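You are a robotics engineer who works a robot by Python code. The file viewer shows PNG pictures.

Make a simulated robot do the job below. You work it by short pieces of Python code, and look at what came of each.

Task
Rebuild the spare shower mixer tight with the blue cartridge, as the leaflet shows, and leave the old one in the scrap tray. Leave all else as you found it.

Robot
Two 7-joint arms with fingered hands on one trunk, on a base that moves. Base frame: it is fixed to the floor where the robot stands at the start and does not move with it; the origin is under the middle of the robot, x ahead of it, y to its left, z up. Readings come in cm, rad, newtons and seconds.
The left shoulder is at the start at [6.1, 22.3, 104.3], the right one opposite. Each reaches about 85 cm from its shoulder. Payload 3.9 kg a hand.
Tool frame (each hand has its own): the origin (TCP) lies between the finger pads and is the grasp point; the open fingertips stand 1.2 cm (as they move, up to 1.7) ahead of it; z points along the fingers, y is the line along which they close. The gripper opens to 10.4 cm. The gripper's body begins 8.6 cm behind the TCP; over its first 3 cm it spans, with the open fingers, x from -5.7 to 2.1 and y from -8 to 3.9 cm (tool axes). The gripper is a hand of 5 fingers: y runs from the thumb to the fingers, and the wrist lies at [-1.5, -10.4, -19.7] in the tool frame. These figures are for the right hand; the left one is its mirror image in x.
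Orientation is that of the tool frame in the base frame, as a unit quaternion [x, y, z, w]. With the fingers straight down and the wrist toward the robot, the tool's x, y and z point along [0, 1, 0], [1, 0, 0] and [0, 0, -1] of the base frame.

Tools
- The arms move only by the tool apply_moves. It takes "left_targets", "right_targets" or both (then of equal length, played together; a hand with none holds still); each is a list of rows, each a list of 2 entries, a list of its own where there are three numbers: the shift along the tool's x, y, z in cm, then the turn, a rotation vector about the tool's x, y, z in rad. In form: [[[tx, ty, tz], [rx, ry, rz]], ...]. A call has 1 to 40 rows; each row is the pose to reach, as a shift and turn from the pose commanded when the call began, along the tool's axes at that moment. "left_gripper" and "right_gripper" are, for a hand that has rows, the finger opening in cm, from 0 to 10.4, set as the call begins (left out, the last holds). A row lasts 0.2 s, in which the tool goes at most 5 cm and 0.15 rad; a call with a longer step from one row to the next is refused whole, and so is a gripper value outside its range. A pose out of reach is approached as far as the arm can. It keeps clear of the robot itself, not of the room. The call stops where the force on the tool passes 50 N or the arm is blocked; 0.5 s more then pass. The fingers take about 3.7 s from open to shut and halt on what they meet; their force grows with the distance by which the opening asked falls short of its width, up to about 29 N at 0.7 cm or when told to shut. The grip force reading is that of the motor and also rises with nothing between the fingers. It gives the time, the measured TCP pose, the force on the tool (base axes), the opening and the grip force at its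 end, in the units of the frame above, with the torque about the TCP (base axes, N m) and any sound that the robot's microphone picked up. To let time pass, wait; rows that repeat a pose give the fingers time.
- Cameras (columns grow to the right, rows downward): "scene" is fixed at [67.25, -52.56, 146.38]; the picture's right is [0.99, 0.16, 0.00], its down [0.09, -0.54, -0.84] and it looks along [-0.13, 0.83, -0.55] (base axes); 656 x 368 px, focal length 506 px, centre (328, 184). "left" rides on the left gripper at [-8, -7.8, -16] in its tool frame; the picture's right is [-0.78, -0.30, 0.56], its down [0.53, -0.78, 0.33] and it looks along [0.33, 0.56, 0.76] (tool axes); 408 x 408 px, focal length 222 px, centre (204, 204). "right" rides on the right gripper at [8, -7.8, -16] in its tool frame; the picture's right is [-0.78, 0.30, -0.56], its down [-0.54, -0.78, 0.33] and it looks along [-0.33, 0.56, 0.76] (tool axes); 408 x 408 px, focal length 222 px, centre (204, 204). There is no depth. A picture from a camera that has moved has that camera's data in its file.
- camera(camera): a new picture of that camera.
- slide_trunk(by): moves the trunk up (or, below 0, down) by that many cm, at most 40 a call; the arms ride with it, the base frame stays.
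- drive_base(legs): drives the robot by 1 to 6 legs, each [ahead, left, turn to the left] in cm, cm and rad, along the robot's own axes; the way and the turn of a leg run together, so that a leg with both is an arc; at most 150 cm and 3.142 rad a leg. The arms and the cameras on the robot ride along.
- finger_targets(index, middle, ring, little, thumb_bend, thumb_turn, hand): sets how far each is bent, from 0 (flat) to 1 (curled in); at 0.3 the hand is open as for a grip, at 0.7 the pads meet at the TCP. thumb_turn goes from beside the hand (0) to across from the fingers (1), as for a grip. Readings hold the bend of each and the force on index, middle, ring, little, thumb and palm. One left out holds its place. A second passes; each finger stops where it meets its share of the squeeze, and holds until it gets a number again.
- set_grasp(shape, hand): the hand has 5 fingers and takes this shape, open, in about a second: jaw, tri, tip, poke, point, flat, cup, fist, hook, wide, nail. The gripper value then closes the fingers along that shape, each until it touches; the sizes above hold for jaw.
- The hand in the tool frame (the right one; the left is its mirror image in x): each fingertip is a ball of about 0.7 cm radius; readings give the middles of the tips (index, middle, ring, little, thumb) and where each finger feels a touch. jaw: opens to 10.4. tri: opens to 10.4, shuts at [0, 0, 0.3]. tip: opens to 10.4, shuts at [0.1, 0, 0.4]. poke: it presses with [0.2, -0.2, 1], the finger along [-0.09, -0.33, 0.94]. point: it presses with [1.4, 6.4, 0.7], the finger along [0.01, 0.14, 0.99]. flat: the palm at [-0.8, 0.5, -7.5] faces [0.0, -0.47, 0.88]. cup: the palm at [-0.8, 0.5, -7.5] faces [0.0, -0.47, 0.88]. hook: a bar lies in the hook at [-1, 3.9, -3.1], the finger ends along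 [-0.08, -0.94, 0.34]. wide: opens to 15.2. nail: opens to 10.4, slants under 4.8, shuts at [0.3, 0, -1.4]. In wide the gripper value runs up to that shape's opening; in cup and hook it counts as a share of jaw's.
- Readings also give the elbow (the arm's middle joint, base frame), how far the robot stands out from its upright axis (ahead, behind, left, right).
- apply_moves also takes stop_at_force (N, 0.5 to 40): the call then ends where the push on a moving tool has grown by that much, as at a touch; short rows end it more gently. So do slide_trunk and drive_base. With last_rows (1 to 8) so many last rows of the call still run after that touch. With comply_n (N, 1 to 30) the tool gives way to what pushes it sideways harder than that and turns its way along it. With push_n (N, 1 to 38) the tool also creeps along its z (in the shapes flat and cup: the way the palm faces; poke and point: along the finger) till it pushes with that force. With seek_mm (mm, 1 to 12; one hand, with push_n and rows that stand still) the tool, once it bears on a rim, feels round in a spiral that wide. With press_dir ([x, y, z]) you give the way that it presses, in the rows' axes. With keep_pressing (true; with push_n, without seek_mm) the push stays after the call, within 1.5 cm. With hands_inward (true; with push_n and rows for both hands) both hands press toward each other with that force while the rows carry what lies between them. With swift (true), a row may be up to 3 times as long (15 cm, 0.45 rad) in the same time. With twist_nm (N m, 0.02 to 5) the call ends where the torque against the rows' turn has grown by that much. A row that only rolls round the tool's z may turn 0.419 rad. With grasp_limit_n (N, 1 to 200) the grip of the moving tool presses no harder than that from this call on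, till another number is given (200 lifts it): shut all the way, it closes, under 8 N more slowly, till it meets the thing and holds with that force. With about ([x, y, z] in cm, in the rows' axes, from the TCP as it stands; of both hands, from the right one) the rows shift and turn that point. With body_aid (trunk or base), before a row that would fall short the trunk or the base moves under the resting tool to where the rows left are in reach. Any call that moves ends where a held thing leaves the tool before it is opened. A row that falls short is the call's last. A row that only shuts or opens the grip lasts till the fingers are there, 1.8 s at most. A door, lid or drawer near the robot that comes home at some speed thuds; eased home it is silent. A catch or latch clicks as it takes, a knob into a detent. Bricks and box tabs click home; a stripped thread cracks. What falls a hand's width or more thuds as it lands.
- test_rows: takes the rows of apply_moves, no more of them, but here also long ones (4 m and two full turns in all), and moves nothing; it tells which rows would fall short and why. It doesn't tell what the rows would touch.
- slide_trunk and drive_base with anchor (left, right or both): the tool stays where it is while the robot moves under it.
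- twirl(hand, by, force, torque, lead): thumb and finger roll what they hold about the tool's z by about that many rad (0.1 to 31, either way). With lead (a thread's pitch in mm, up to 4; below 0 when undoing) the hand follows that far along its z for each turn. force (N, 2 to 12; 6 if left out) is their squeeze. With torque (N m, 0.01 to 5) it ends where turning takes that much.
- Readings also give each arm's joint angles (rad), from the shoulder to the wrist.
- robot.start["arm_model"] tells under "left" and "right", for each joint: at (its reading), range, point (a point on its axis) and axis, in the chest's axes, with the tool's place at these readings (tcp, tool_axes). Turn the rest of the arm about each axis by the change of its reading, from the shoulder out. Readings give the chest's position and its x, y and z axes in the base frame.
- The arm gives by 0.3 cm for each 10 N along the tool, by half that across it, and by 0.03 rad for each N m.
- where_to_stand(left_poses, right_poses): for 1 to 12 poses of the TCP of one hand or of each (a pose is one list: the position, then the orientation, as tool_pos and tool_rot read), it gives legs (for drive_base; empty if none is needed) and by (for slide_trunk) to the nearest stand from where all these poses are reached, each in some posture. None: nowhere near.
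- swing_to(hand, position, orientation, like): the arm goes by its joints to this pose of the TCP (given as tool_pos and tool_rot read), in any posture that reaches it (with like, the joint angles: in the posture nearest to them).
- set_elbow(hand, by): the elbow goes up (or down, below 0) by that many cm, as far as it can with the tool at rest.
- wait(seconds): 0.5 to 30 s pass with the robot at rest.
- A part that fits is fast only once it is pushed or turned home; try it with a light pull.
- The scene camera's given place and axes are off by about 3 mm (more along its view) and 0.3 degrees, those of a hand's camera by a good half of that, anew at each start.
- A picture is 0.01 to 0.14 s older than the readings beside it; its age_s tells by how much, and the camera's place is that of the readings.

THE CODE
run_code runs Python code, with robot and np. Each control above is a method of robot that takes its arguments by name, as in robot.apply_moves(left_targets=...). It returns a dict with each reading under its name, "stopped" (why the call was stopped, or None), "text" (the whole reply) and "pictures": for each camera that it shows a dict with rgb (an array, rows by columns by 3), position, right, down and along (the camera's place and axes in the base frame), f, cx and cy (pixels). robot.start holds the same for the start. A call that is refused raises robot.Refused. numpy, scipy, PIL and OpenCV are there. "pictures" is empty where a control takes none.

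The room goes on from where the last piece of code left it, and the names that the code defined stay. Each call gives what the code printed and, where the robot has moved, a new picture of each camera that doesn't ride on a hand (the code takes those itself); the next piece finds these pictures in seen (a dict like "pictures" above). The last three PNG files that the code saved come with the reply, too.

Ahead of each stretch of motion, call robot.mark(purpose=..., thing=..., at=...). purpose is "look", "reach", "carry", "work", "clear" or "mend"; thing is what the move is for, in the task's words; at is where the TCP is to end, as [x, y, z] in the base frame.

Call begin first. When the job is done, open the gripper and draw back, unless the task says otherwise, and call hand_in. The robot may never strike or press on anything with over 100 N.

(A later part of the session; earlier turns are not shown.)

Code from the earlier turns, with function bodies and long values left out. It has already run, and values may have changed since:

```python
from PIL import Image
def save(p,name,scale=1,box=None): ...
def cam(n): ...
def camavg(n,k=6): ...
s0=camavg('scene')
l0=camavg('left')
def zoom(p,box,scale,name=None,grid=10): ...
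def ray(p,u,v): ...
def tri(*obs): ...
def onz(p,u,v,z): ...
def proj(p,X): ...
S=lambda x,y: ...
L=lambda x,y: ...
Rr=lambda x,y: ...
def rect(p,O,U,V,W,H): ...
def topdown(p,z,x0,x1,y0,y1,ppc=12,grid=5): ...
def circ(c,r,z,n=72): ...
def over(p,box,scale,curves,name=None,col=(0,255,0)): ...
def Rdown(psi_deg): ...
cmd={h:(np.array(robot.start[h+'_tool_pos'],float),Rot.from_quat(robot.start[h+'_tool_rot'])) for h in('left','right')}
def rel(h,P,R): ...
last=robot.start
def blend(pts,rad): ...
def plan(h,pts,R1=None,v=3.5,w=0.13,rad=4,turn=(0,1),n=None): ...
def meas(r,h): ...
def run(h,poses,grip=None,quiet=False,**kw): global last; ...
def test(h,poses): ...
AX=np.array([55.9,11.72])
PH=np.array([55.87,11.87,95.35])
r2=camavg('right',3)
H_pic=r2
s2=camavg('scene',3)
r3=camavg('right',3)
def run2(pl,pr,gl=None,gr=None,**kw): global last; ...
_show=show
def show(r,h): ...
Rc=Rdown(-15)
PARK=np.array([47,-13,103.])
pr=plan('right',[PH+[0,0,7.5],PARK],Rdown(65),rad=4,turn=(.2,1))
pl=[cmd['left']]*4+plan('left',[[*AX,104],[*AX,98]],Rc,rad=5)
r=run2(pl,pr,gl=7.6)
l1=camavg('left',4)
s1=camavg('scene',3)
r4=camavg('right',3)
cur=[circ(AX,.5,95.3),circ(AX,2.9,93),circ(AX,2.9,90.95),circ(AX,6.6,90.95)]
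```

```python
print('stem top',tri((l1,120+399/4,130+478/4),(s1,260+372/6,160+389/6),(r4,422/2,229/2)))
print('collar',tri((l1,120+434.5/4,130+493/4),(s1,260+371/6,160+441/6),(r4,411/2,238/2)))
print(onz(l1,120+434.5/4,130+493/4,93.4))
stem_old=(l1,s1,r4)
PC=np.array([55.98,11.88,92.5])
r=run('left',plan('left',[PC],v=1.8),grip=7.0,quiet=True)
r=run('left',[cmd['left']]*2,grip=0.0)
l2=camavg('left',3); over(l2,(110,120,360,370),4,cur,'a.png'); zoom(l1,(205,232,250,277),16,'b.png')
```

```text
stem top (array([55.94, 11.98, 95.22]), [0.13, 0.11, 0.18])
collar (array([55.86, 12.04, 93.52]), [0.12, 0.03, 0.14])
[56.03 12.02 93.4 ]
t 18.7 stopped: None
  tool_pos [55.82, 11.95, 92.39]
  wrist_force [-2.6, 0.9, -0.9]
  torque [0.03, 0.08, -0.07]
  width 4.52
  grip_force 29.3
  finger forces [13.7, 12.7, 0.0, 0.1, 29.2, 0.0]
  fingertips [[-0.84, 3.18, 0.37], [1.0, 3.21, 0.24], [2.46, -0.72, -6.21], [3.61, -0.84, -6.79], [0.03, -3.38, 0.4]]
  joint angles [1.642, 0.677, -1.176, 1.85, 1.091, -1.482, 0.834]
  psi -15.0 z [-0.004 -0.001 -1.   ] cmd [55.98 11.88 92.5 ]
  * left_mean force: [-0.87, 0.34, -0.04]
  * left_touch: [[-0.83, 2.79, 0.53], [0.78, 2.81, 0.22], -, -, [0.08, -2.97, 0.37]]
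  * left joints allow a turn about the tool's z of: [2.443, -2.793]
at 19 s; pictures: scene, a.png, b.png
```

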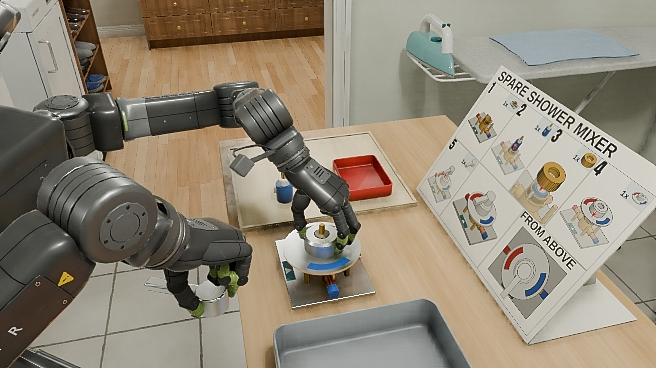

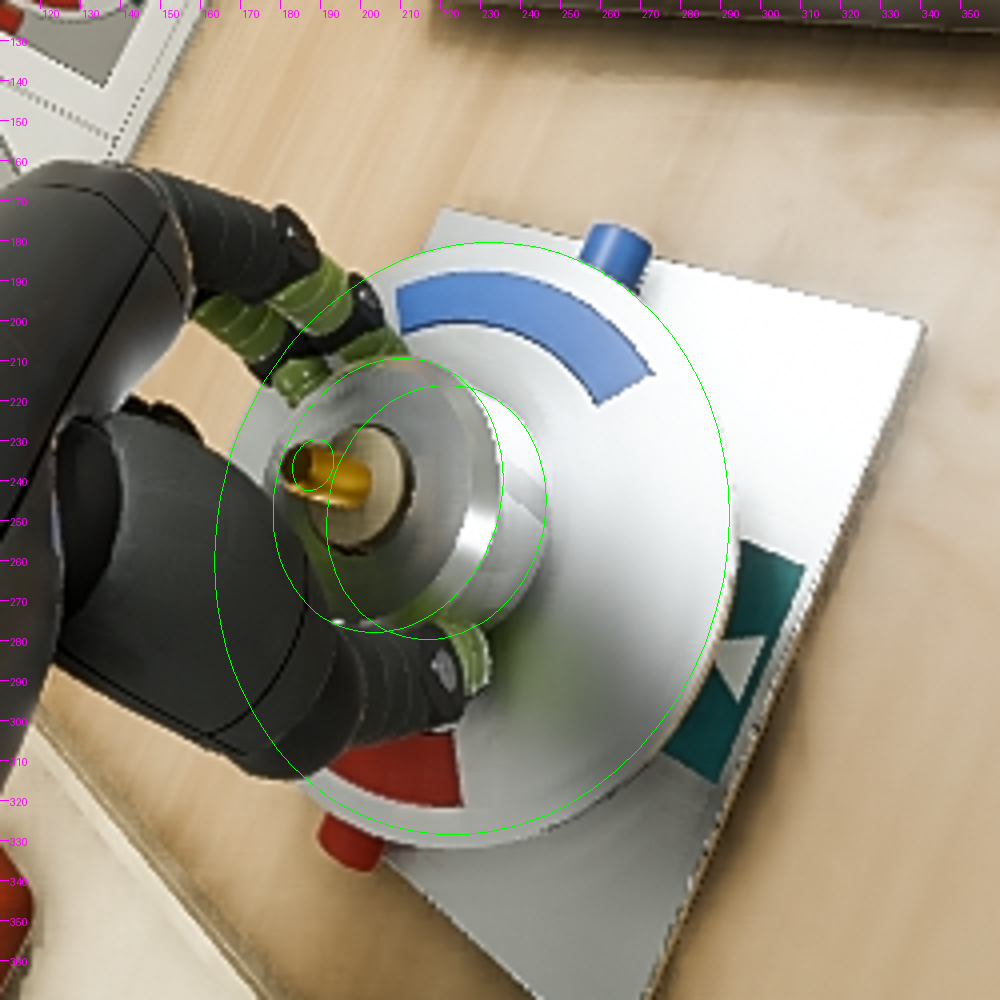

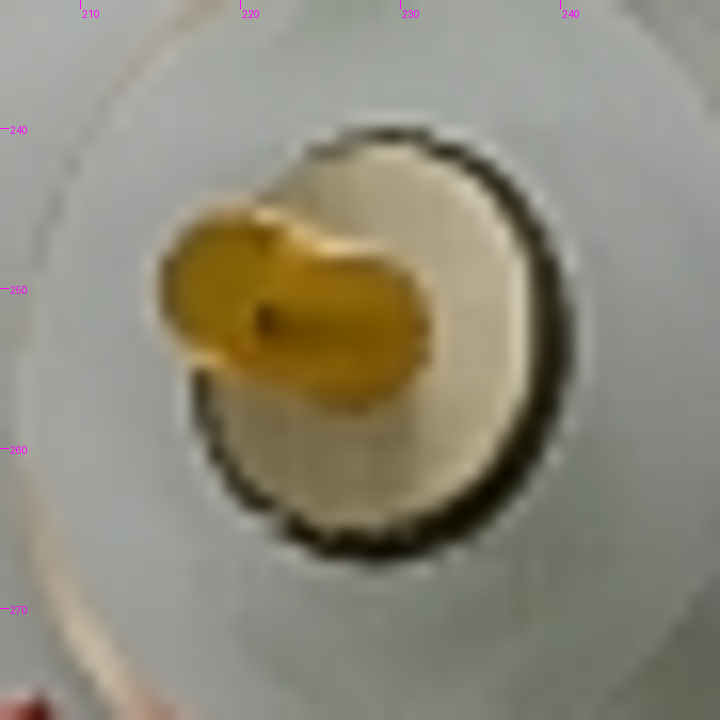

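```python
C_cmd=cmd['left']; C_meas=meas(last,'left'); C_pic=l2
robot.mark(purpose='work',thing='lift the cover off the mixer',at=list(PC+[0,0,7]))
r=run('left',plan('left',[PC+[0,0,1.5]],n=5),stop_at_force=22)
l3=camavg('left',3); over(l3,(110,120,360,370),4,cur,'a.png'); r5=camavg('right',3); zoom(r5,(120,70,250,200),7,'b.png')
for psi in(-15,0,15,30):
    test('left',plan('left',[PC+[0,0,10],[40.3,44.2,101],[40.3,44.2,88.6]],Rdown(psi),rad=4,turn=(.15,.9)))
```

```text
t 20.0 stopped: None
  tool_pos [55.88, 11.92, 94.0]
  wrist_force [-0.5, 0.7, -1.3]
  torque [-0.02, -0.01, 0.01]
  width 4.46
  grip_force 29.6
  finger forces [14.5, 13.4, 0.1, 0.1, 28.4, 0.1]
  fingertips [[-0.89, 3.34, 0.44], [1.06, 3.13, 0.37], [2.57, -0.52, -6.53], [3.73, -0.58, -7.02], [0.03, -3.38, 0.4]]
  joint angles [1.669, 0.665, -1.161, 1.836, 1.11, -1.508, 0.829]
  psi -14.8 z [-0.002 -0.001 -1.   ] cmd [55.98 11.88 94.  ]
  * left_touch: [[-0.77, 2.88, 0.42], [0.86, 2.79, 0.44], -, -, [0.01, -2.93, 0.23]]
  * left joints allow a turn about the tool's z of: [2.269, -2.618]
  * heard: pop
21 rows: every row is in reach
left fingertips at the last pose, as now bent (base frame): [[43.1, 42.4, 88.3], [43.5, 44.3, 88.3], [40.3, 46.6, 95.3], [40.5, 47.8, 95.8], [36.9, 45.0, 88.5]]
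21 rows: every row is in reach
left fingertips at the last pose, as now bent (base frame): [[43.4, 43.2, 88.3], [43.3, 45.1, 88.4], [39.6, 46.6, 95.3], [39.5, 47.8, 95.8], [36.7, 44.1, 88.4]]
21 rows: every row is in reach
left fingertips at the last pose, as now bent (base frame): [[43.6, 44.1, 88.3], [43.0, 45.9, 88.4], [39.0, 46.4, 95.3], [38.6, 47.5, 95.8], [36.9, 43.2, 88.4]]
21 rows: every row is in reach
left fingertips at the last pose, as now bent (base frame): [[43.5, 45.0, 88.4], [42.4, 46.6, 88.4], [38.5, 46.0, 95.3], [37.8, 47.0, 95.8], [37.2, 42.4, 88.4]]
at 20 s; pictures: scene, a.png, b.png
```

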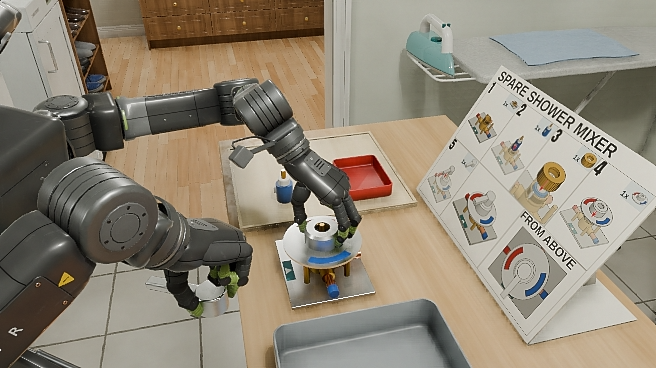

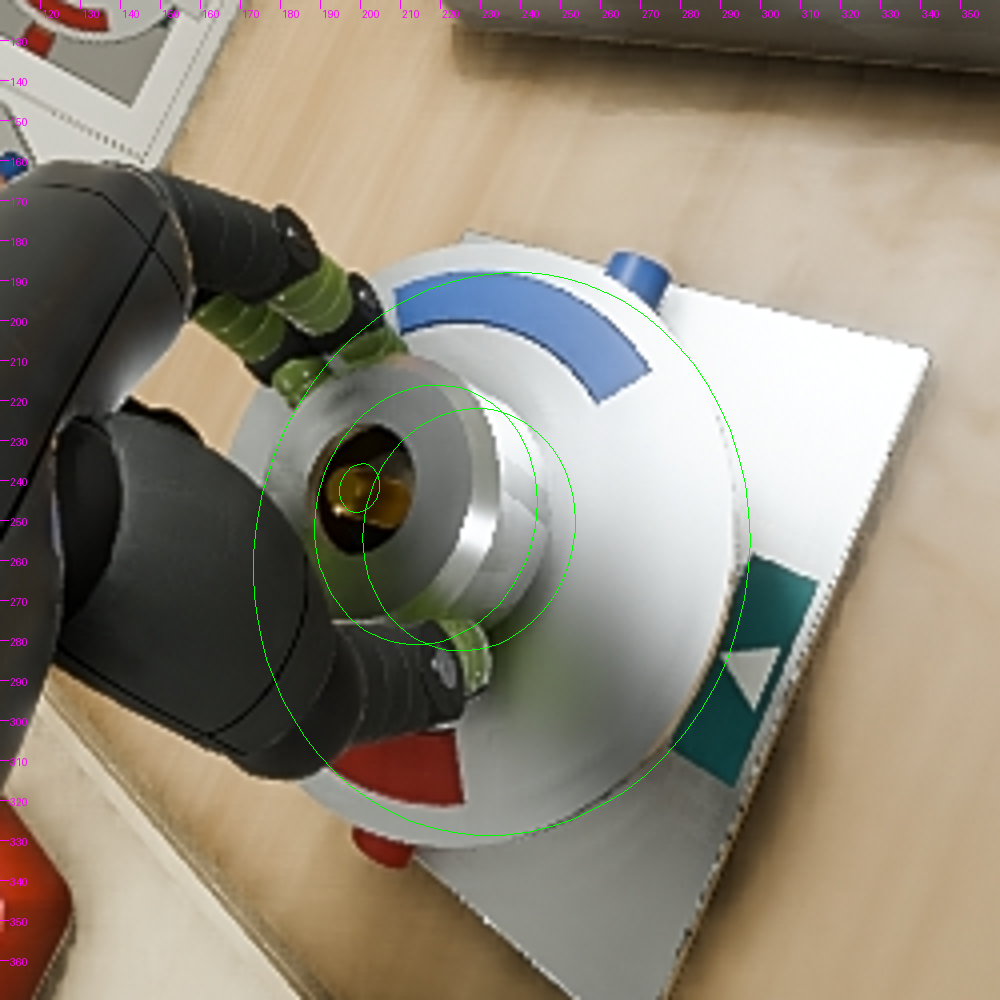

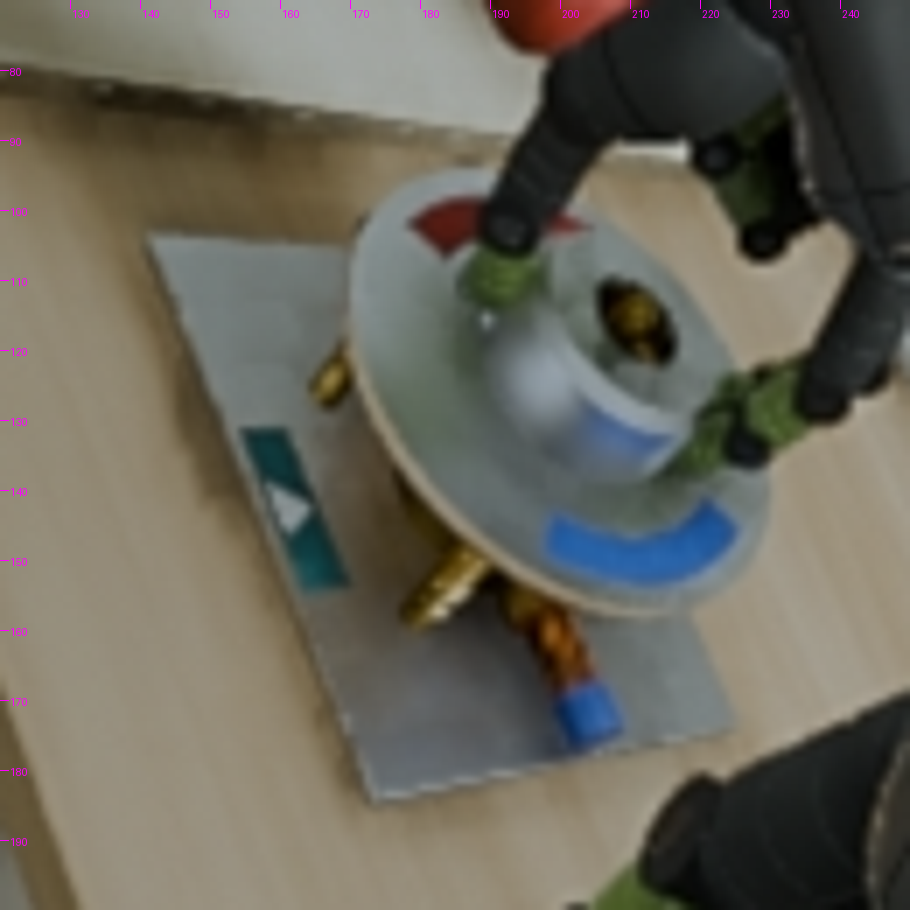

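```python
QC=np.array([40.3,44.2,88.6])
robot.mark(purpose='carry',thing='cover of the mixer, to the board',at=list(QC))
r=run('left',plan('left',[PC+[0,0,9.5],[40.3,44.2,101],[40.3,44.2,90.0]],rad=[3.5,5]),quiet=True)
print(r['stopped'],r['left_tool_pos'],r['left_wrist_force'])
if not r['stopped']:
    r=run('left',[(np.array([40.3,44.2,90.0-0.25*i]),Rc) for i in range(1,9)],stop_at_force=3)
l4=camavg('left',3); save(l4,'a.png',2); s3=camavg('scene',4); zoom(s3,(260,200,390,315),8,'b.png'); r6=camavg('right',4); zoom(r6,(130,90,240,190),9,'c.png')
```

```text
None [40.13, 44.12, 90.24] [0.1, -0.7, -1.7]
t 27.5 stopped: stopped in row 8 (left hand): the force on the tool changed by as much as was asked; the commanded pose now lies on the row's line, as far along as the tool got
  tool_pos [40.16, 44.16, 88.76]
  wrist_force [0.2, 0.0, -0.6]
  torque [-0.05, -0.01, 0.03]
  width 4.41
  grip_force 28.8
  finger forces [14.1, 14.3, 0.0, 0.0, 27.8, 0.0]
  fingertips [[-0.86, 3.3, 0.41], [0.86, 3.15, 0.47], [2.51, -0.41, -6.64], [3.68, -0.62, -7.12], [0.03, -3.38, 0.4]]
  joint angles [1.471, 1.799, -1.196, 2.072, 1.651, -0.99, 0.033]
  psi -14.8 z [-0.001  0.002 -1.   ] cmd [40.16 44.16 88.76]
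  * left_touch: [[-0.9, 2.94, 0.35], [0.7, 2.81, 0.43], -, -, [-0.12, -2.95, 0.36]]
  * left joints allow a turn about the tool's z of: [3.142, -1.571]
  * stopped in row 8 (left hand): the force on the tool changed by as much as was asked; the commanded pose now lies on the row's line, as far along as the tool got
at 28 s; pictures: scene, a.png, b.png, c.png
```

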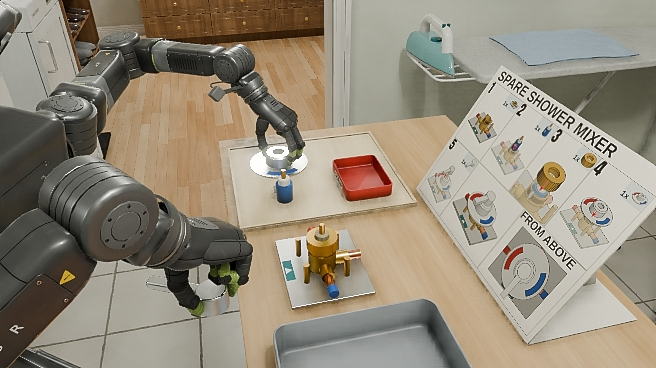

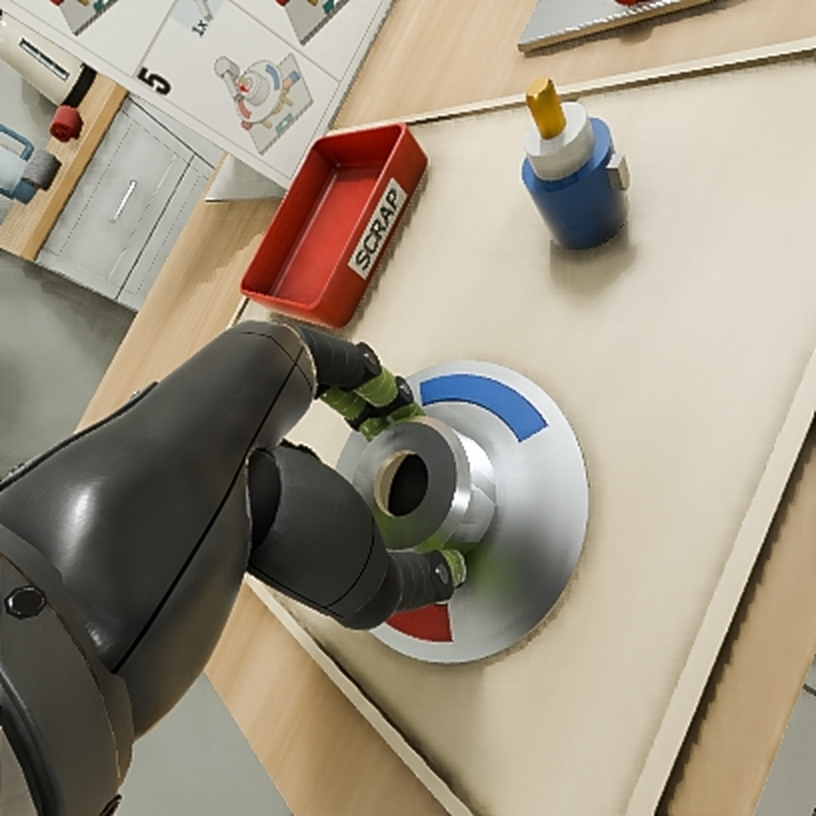

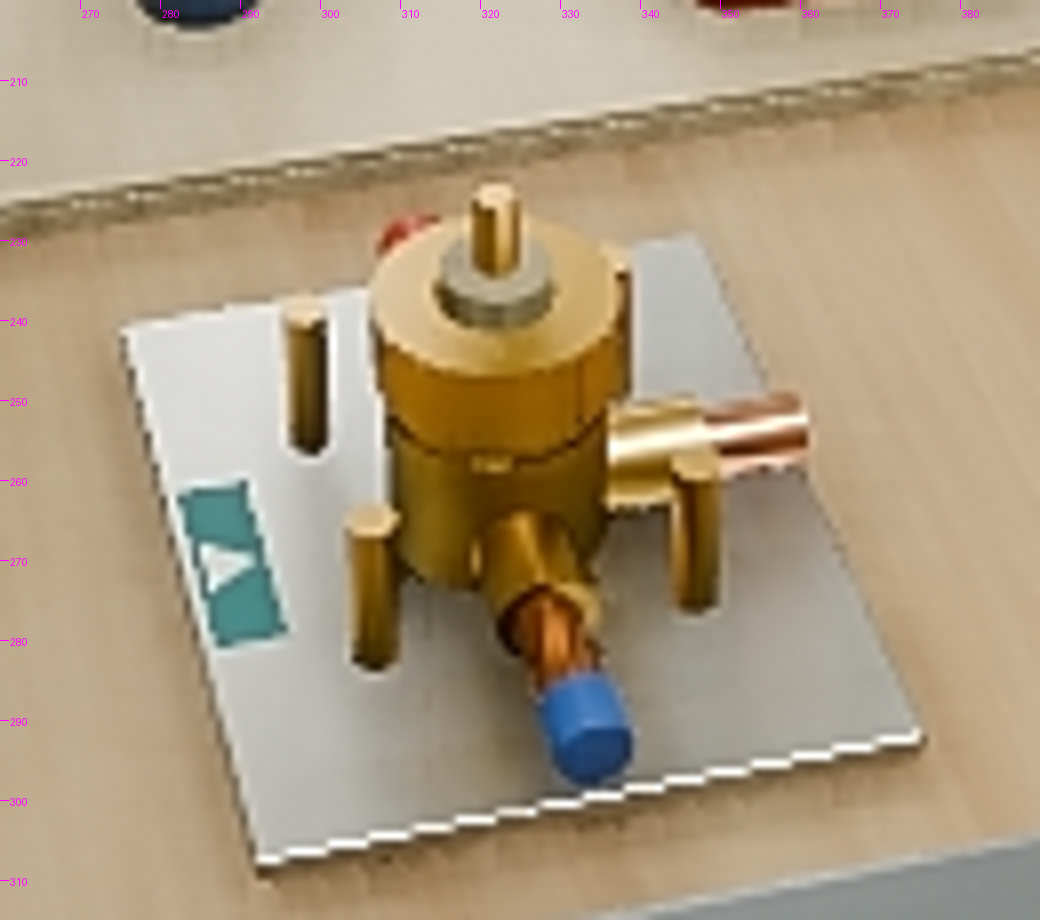

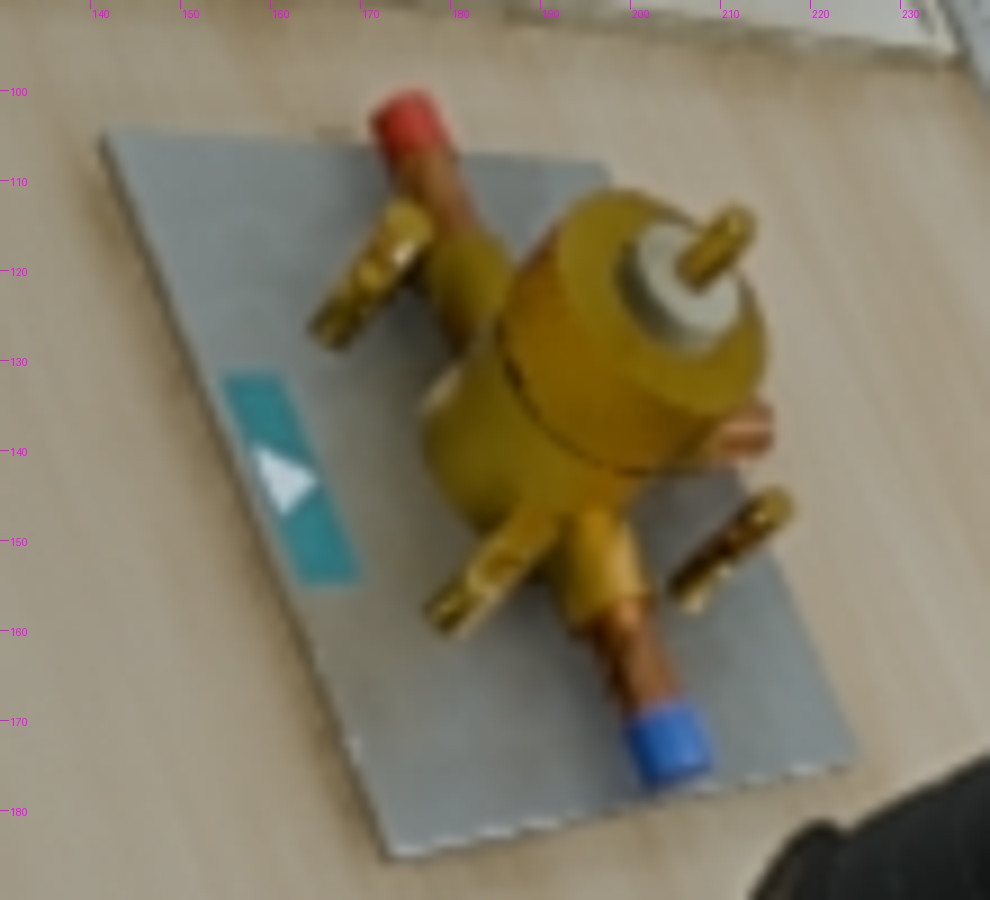

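```python
import re,ast
rng=np.random.default_rng(0)
def tips_at(h,row):
    t=robot.test_rows(**{h+'_targets':[row]})['text']
    return np.array(ast.literal_eval(re.search(h+r' fingertips[^:]*: (\[\[.*?\]\])',t).group(1)))
def truecmd(h,R=None,k=6):
    R=R or cmd[h][1]; tp=np.array(last[h+'_fingertips']); o=[]
    for i in range(k):
        d=rng.uniform(-.1,.1,3); o.append((tips_at(h,[list(d),[0,0,0]])-R.apply(tp+d)).mean(0))
    return np.mean(o,0)
print(truecmd('left',Rc),truecmd('right'),cmd['right'][0])
QC_meas=meas(last,'left'); QC_pic=l4
A2=np.array([55.93,11.9])
cur=[circ(A2,.5,95.2),circ(A2,1.1,93.4),circ(A2,2.55,92.85),circ(A2,2.55,90.9),circ(A2,2.3,86.7)]
a=over(s3,(290,215,355,285),8,cur); b=over(r6,(165,100,230,170),8,cur)
im=Image.new('RGB',(1040,560)); im.paste(a,(0,0)); im.paste(b,(520,0)); im.save('a.png')
CB=np.array([44.95,30.1])
cc=[circ(CB,1.7,86.9),circ(CB,1.7,90.9),circ(CB,1.1,91.95),circ(CB,.5,93.7)]
over(l4,(250,30,330,135),10,cc,'b.png')
a=over(s0,(268,162,300,208),12,cc); b=over(r6,(125,12,160,62),11,cc); c=over(l0,(275,258,318,300),12,[])
im=Image.new('RGB',(1300,560)); im.paste(a,(0,0)); im.paste(b,(390,0)); im.paste(c,(780,0)); im.save('c.png')
```

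```text
[40.1550529  44.0878346  88.63637364] [ 46.814997   -13.06743091 103.03828389] [ 47. -13. 103.]
at 28 s; pictures: scene, a.png, b.png, c.png
```

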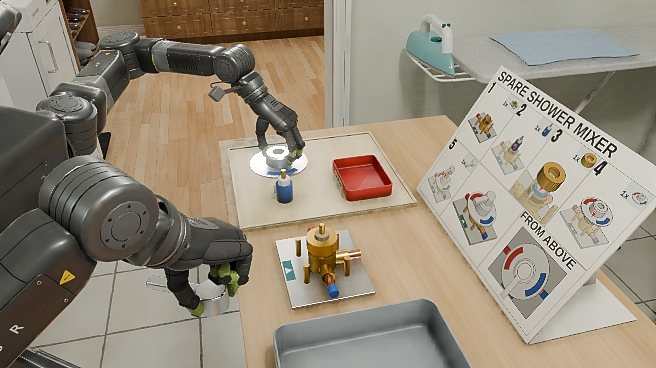

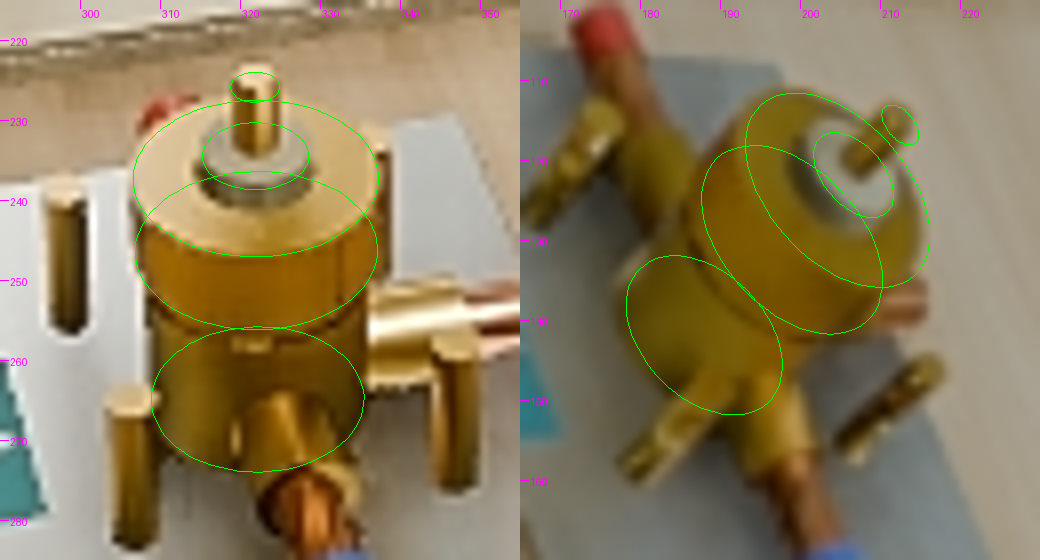

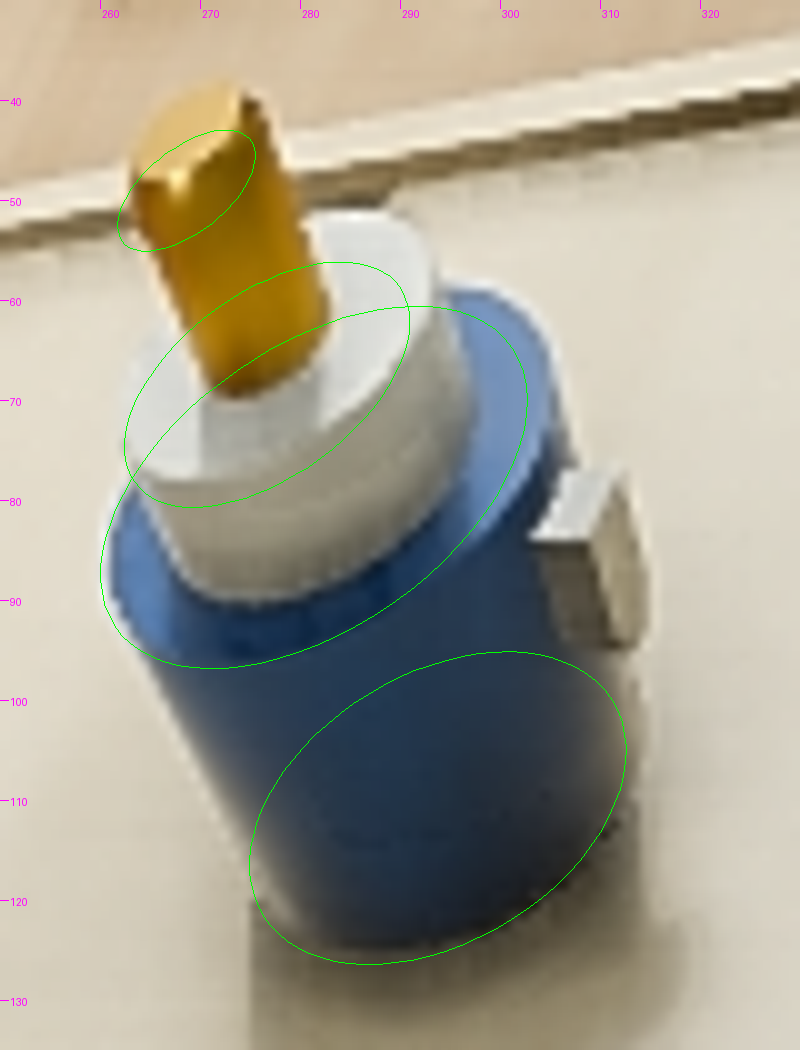

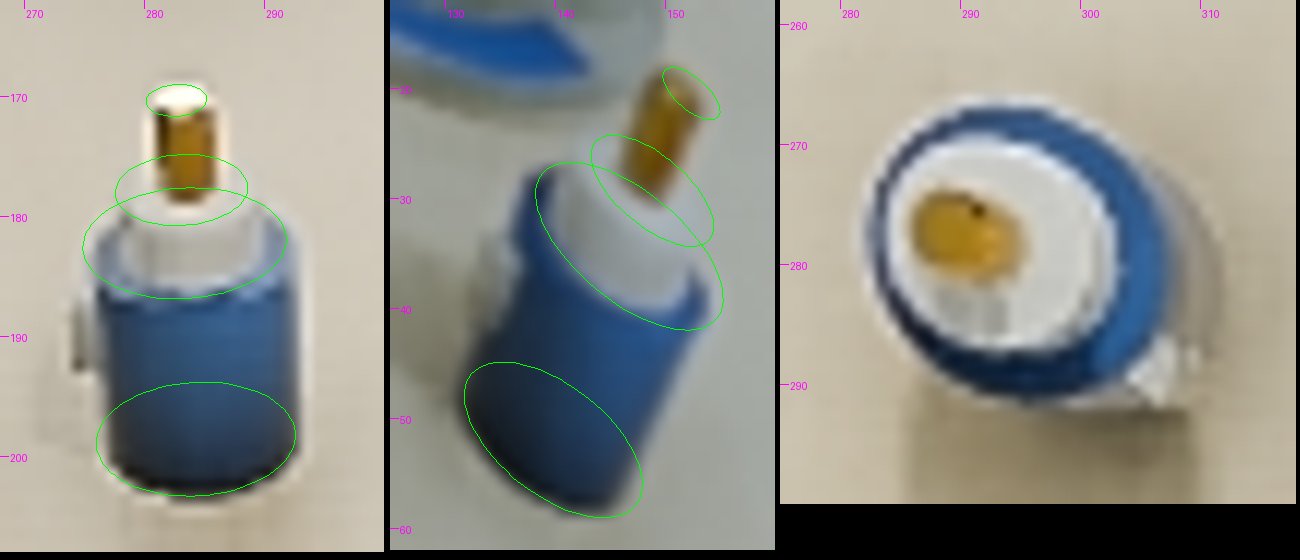

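```python
def sync(h,R=None):
    R=R or cmd[h][1]; cmd[h]=(truecmd(h,R),R)
sync('left',Rc); QC_cmd=cmd['left']
AL=np.array([55.85,11.9,0]); Z=lambda z:np.array([0,0,z])
robot.mark(purpose='clear',thing='cover of the mixer',at=list(QC_cmd[0]+Z(8)))
r=run('left',[cmd['left']],grip=7.2,quiet=True)
pl=plan('left',[QC_cmd[0]+Z(10),AL+Z(101.5),AL+Z(97.5)],Rdown(-110),rad=[5,3],turn=(.08,.95)); test('left',pl)
robot.mark(purpose='reach',thing='brass nut of the mixer',at=list(AL+Z(92.35)))
r=run('left',pl)
l5=camavg('left',4); over(l5,(150,180,330,340),6,cur,'a.png')
```

```text
20 rows: every row is in reach
left fingertips at the last pose, as now bent (base frame): [[53.5, 8.2, 97.0], [55.1, 7.5, 97.0], [58.5, 11.8, 103.1], [59.5, 11.5, 103.8], [57.3, 16.0, 97.1]]
t 34.2 stopped: None
  tool_pos [55.83, 11.99, 97.51]
  wrist_force [0.4, 0.2, -0.4]
  torque [-0.01, -0.02, -0.01]
  width 7.38
  grip_force 0.1
  finger forces [0.1, 0.0, 0.0, 0.0, 0.1, 0.0]
  fingertips [[-0.87, 4.3, 0.4], [0.78, 4.35, 0.4], [2.51, -0.67, -5.48], [3.73, -0.81, -6.2], [0.04, -4.44, 0.25]]
  joint angles [1.735, 0.438, -1.044, 1.079, 1.939, -1.798, -1.124]
  psi -110.1 z [-0.004  0.003 -1.   ] cmd [55.85 11.9  97.5 ]
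  * left joints allow a turn about the tool's z of: [0.524, -4.014]
at 34 s; pictures: scene, a.png
```

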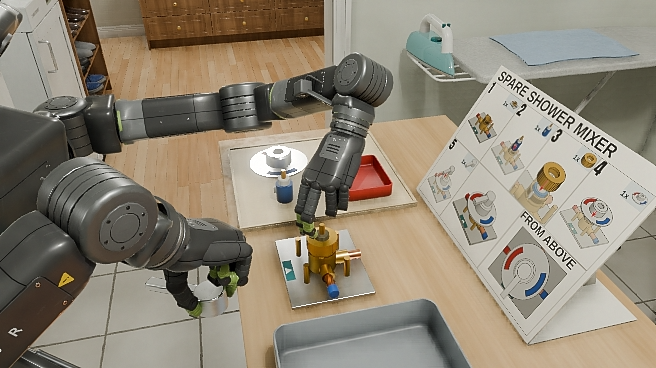

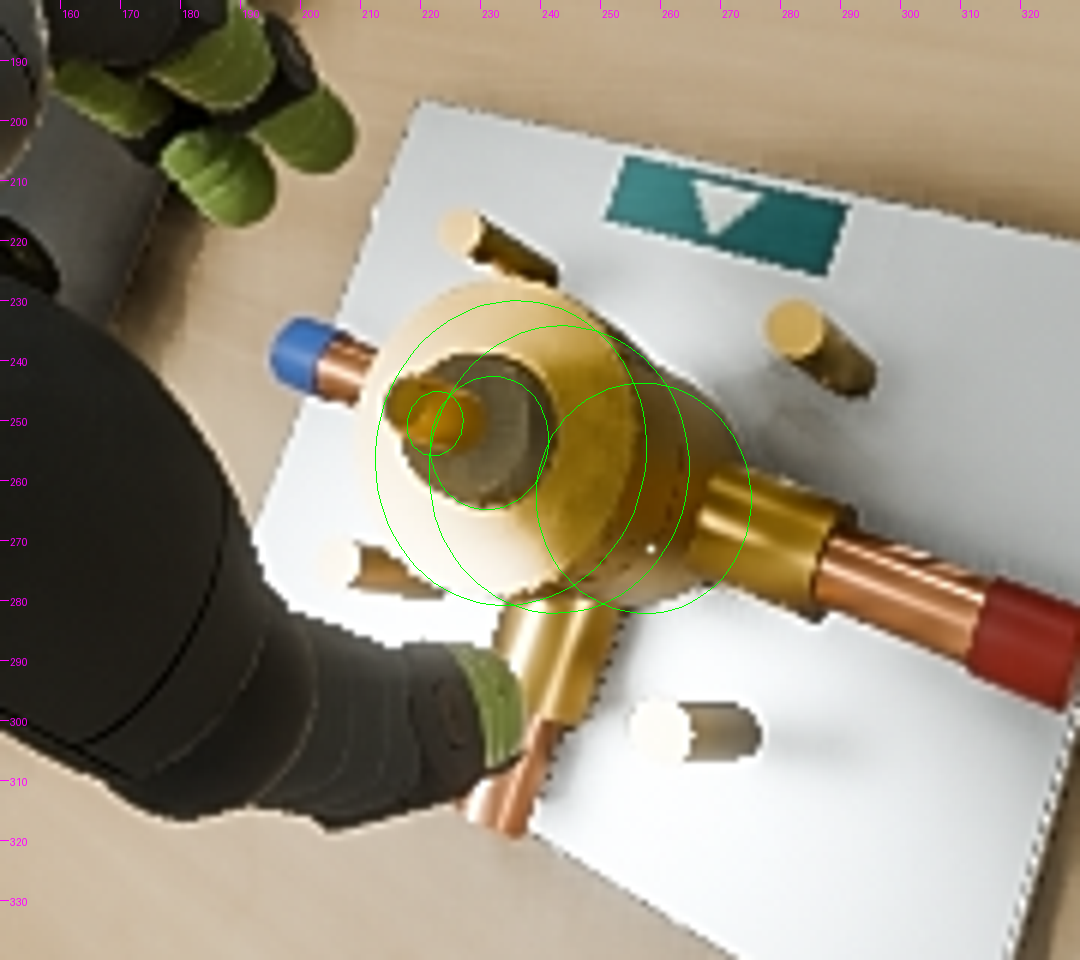

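```python
def solve_axis(obs):
    A=[];b=[]
    for psi,xy in obs:
        A.append(np.c_[np.eye(2),Rdown(psi).as_matrix()[:2,:2]]); b.append(xy[:2])
    x,*_=np.linalg.lstsq(np.vstack(A),np.concatenate(b),rcond=None); return x.round(3)
o1=onz(l1,120+399/4,130+478/4,95.3); o2=onz(l5,150+415/6,180+408/6,95.3); print(o1,o2,solve_axis([(-15,o1),(-110,o2)]))
o1=onz(l1,205+367/16,232+335/16,93.5); o2=onz(l5,150+467/6,180+427/6,93.5); print(o1,o2,solve_axis([(-15,o1),(-110,o2)]))
print(onz(l5,150+496/6,180+440/6,92.9))
print(tri((l1,120+399/4,130+478/4),(l5,150+415/6,180+408/6)))
print('label',tri((l1,120+797/4,130+557/4),(l5,150+624/6,180+156/6)),tri((l1,120+724/4,130+735/4),(l5,150+849/6,180+204/6)),'corner',tri((l1,120+893/4,130+356/4),(l5,150+421/6,180+101/6)))
```

```text
[56.05 11.96 95.3 ] [55.98 11.51 95.3 ] [55.809 11.767  0.249  0.183]
[56.07 12.03 93.5 ] [56.   11.48 93.5 ] [55.783 11.787  0.309  0.214]
[55.92 11.74 92.9 ]
(array([55.82, 11.8 , 95.78]), [0.03, 0.03])
label (array([50.64,  6.88, 87.25]), [0.11, 0.11]) (array([48.64, 11.41, 87.26]), [0.09, 0.09]) corner (array([52.77,  1.31, 87.01]), [0.07, 0.07])
at 34 s; pictures: none, as the robot has not moved
```

```python
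AL=np.array([55.80,11.78,0])
r=run('left',plan('left',[AL+Z(92.5)],v=1.8),grip=6.2,quiet=True)
r=run('left',[cmd['left']]*2,grip=0.0)
l6=camavg('left',3); s4=camavg('scene',3)
robot.mark(purpose='work',thing='unscrew the brass nut',at=list(AL+Z(92.5)))
r=run('left',plan('left',[AL+Z(92.51)],Rdown(-95),n=5),twist_nm=1.2)
l7=camavg('left',3); s5=camavg('scene',3)
def side(ims,name):
    im=Image.new('RGB',(sum(i.width for i in ims),max(i.height for i in ims))); x=0
    for i in ims: im.paste(i,(x,0)); x+=i.width
    im.save(name)
side([zoom(p,(140,160,300,340),4) for p in(l6,l7)],'a.png'); side([zoom(p,(265,200,385,315),6) for p in(s4,s5)],'b.png')
```

```text
t 37.2 stopped: None
  tool_pos [55.7, 12.06, 92.35]
  wrist_force [0.9, -0.4, 0.2]
  torque [0.02, -0.01, 0.02]
  width 3.85
  grip_force 29.5
  finger forces [13.6, 14.5, 0.1, 0.0, 28.2, 0.1]
  fingertips [[-1.06, 2.86, 0.39], [0.9, 3.02, 0.42], [2.49, -0.73, -6.24], [3.58, -0.72, -6.64], [-0.12, -2.89, 0.32]]
  joint angles [1.642, 0.48, -1.075, 1.159, 1.918, -1.714, -1.154]
  psi -110.0 z [-0.004  0.003 -1.   ] cmd [55.8  11.78 92.5 ]
  * left_mean force: [0.12, -0.58, 0.09]
  * left_touch: [[-0.86, 2.45, 0.41], [0.66, 2.6, 0.4], -, -, [-0.15, -2.54, 0.22]]
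  * left joints allow a turn about the tool's z of: [0.873, -4.363]
t 38.6 stopped: None
  tool_pos [55.58, 11.77, 92.3]
  wrist_force [-1.5, 0.6, -1.1]
  torque [0.02, 0.0, -0.06]
  width 3.81
  grip_force 29.2
  finger forces [13.4, 12.6, 0.1, 0.1, 28.2, 0.0]
  fingertips [[-1.06, 2.86, 0.39], [0.93, 2.89, 0.38], [2.48, -0.52, -6.5], [3.76, -0.63, -7.07], [-0.06, -3.04, 0.28]]
  joint angles [1.614, 0.559, -1.063, 1.309, 1.854, -1.566, -0.878]
  psi -94.9 z [-0.004  0.004 -1.   ] cmd [55.8  11.78 92.51]
  * left_touch: [[-0.73, 2.43, 0.38], [0.81, 2.58, 0.36], -, -, [-0.06, -2.54, 0.27]]
  * left joints allow a turn about the tool's z of: [1.047, -4.189]
at 39 s; pictures: scene, a.png, b.png
```

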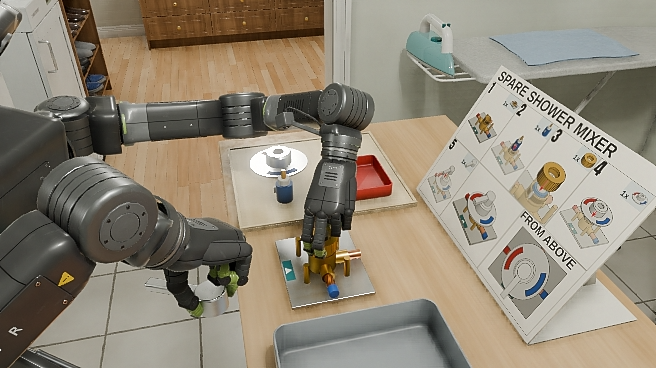

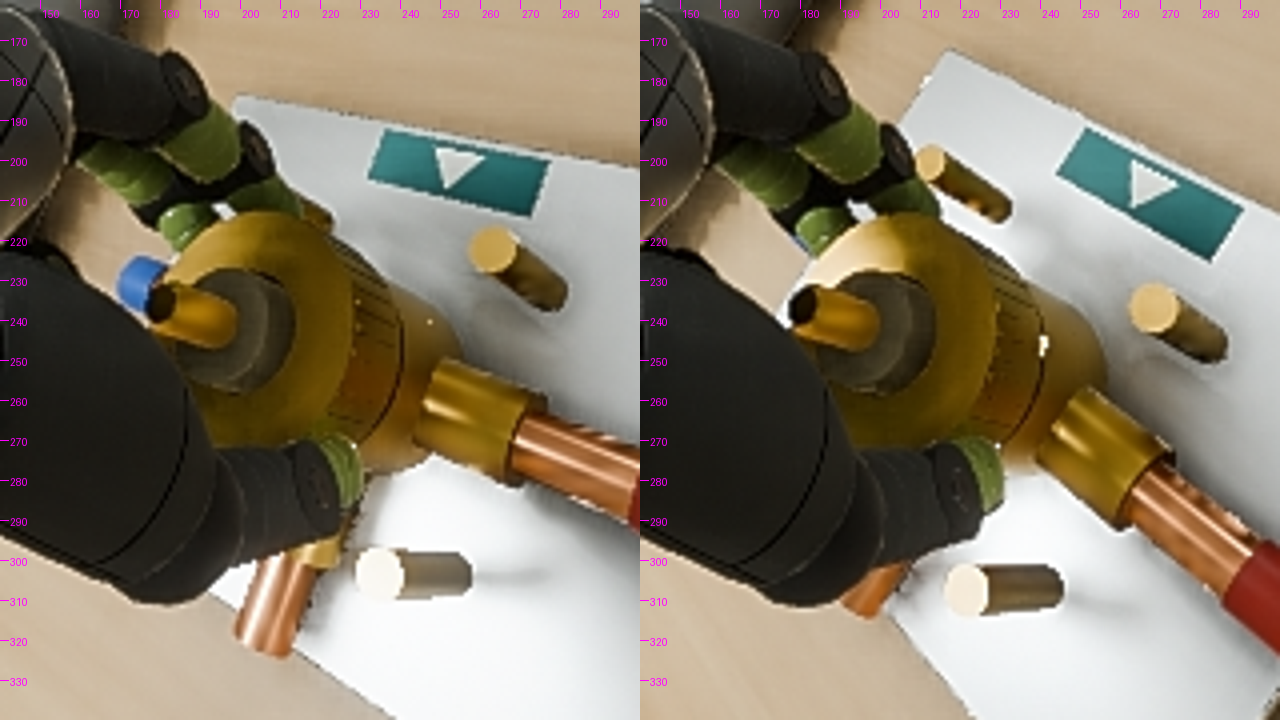

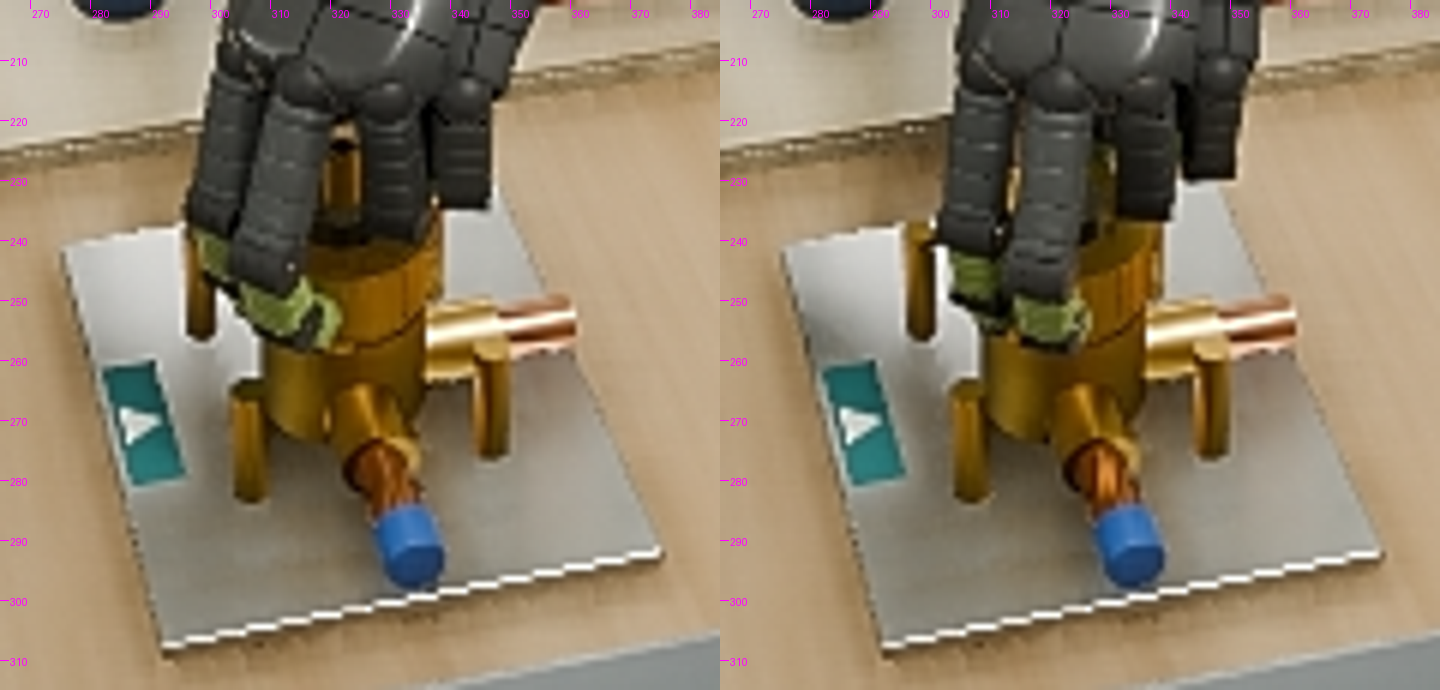

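```python
def roll(h,deg,dz=0,w=0.25,hold=0):
    p0,R0=cmd[h]; pl=plan(h,[p0+Z(dz)],-np.radians(deg),w=w); return pl+[pl[-1]]*hold
pl=roll('left',165,0.22,hold=2); test('left',pl)
try: r=run('left',pl,twist_nm=1.0)
except robot.Refused as e: print('refused',e)
l7=camavg('left',3); s5=camavg('scene',3); r7=camavg('right',3)
side([zoom(l7,(140,160,300,340),4),zoom(s5,(285,200,365,300),7)],'a.png'); save(r7,'b.png',2)
```

```text
18 rows: every row is in reach
left fingertips at the last pose, as now bent (base frame): [[57.7, 14.1, 92.2], [55.9, 14.8, 92.2], [53.3, 12.2, 99.1], [52.1, 12.5, 99.7], [54.9, 9.0, 92.3]]
t 42.2 stopped: None
  tool_pos [55.74, 11.77, 92.31]
  wrist_force [0.5, 0.1, -3.2]
  torque [0.01, 0.0, -0.02]
  width 3.72
  grip_force 28.9
  finger forces [15.3, 14.8, 0.0, 0.0, 27.8, 0.0]
  fingertips [[-1.06, 2.86, 0.39], [0.79, 2.88, 0.33], [2.51, -0.43, -6.5], [3.76, -0.63, -7.07], [-0.01, -2.94, 0.31]]
  joint angles [2.08, 0.276, -1.785, 1.475, 1.435, -1.943, 2.299]
  psi 69.9 z [-0.004  0.003 -1.   ] cmd [55.8  11.78 92.73]
  * left_mean force: [1.51, -0.09, -3.33]
  * left_touch: [[-0.84, 2.5, 0.41], [0.7, 2.52, 0.39], -, -, [0.04, -2.51, 0.28]]
  * left joints allow a turn about the tool's z of: [3.84, -1.222]
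at 42 s; pictures: scene, a.png, b.png
```

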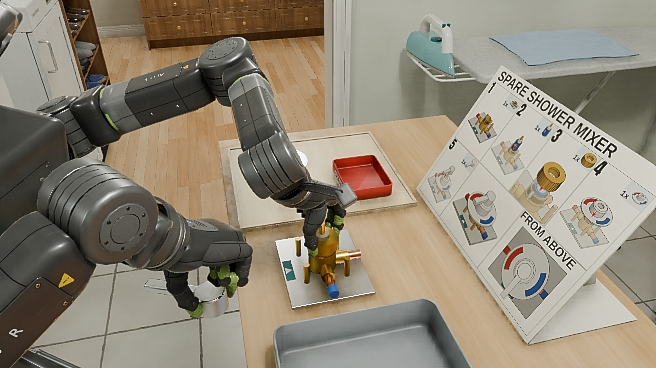

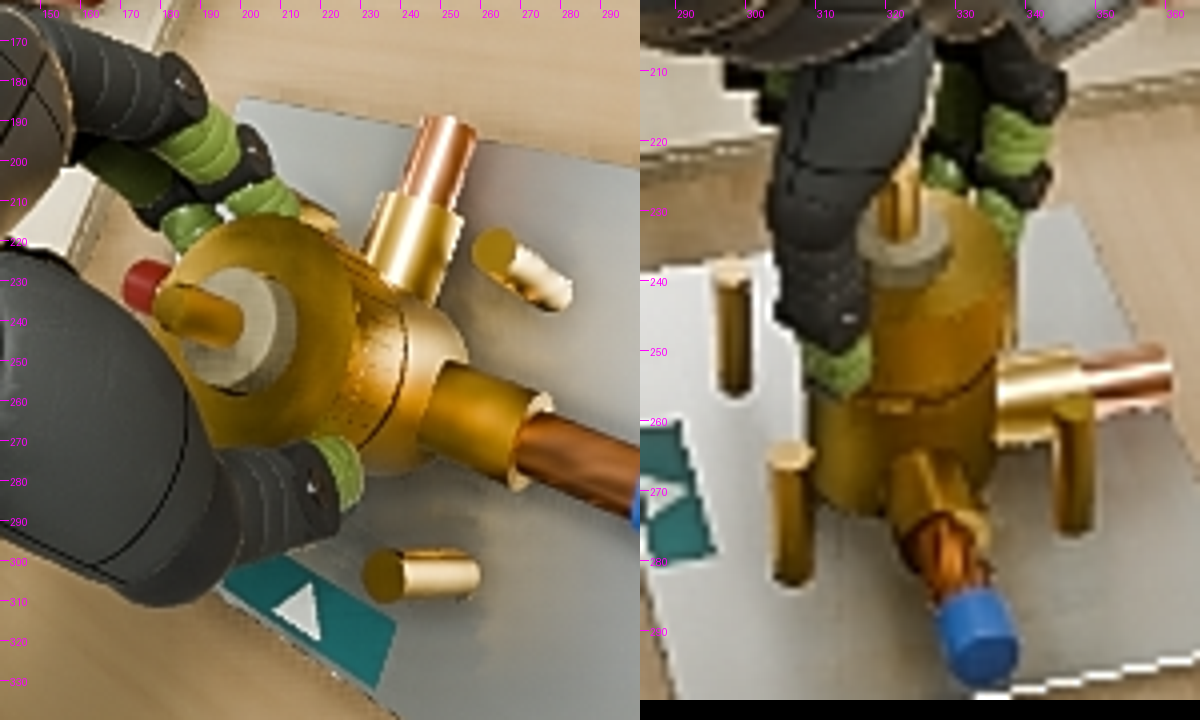

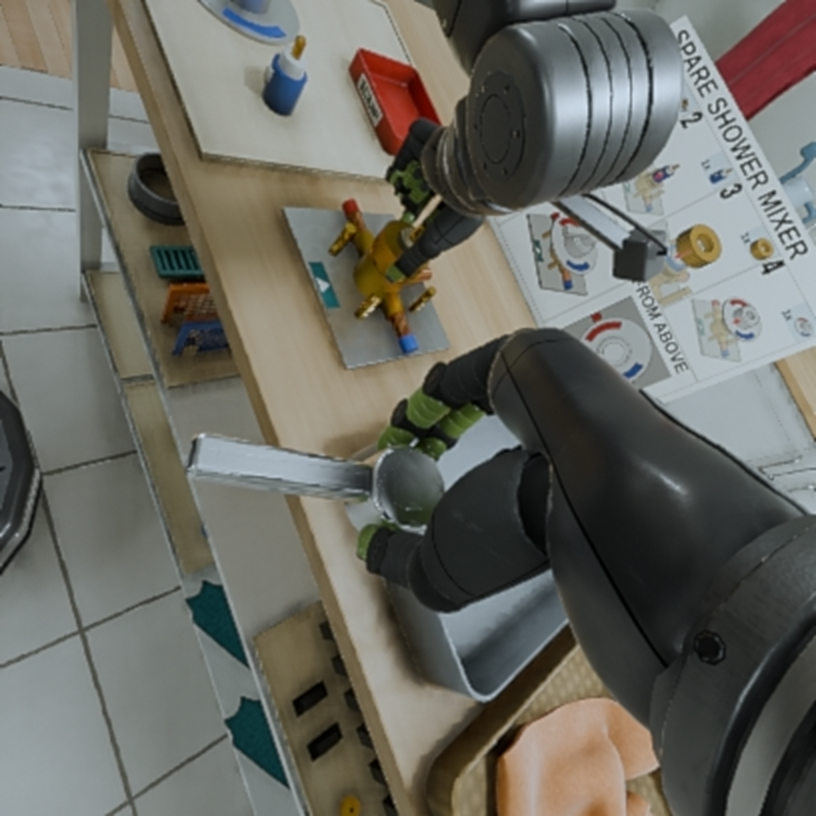

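```python
def stack(ims,name):
    im=Image.new('RGB',(max(i.width for i in ims),sum(i.height for i in ims))); y=0
    for i in ims: im.paste(i,(0,y)); y+=i.height
    im.save(name)
stack([zoom(p,(85,200,235,285),6) for p in(H_pic,r4)],'a.png'); stack([zoom(p,(85,200,235,285),6) for p in(r6,r7)],'b.png')
show(last,'right')
```

```text
t 42.2 stopped: None
  tool_pos [46.82, -13.16, 103.03]
  wrist_force [-0.4, 0.8, -0.8]
  torque [0.01, 0.0, 0.0]
  width 2.42
  grip_force 28.9
  finger forces [14.3, 15.2, 0.0, 0.0, 28.1, 0.1]
  fingertips [[0.76, 2.13, 0.38], [-0.89, 2.12, 0.37], [-2.5, -0.49, -6.57], [-3.68, -0.54, -7.1], [-0.06, -2.35, 0.42]]
  joint angles [2.012, 0.866, -1.304, 1.824, 1.927, -1.33, -0.087]
  psi 65.0 z [-0.001 -0.004 -1.   ] cmd [ 47. -13. 103.]
  * right_mean force: [-0.04, 0.43, -1.1]
  * right_touch: [[0.71, 1.76, 0.4], [-0.75, 1.66, 0.38], -, -, [-0.06, -1.89, 0.34]]
  * left joints allow a turn about the tool's z of: [3.84, -1.222]
at 42 s; pictures: a.png, b.png
```

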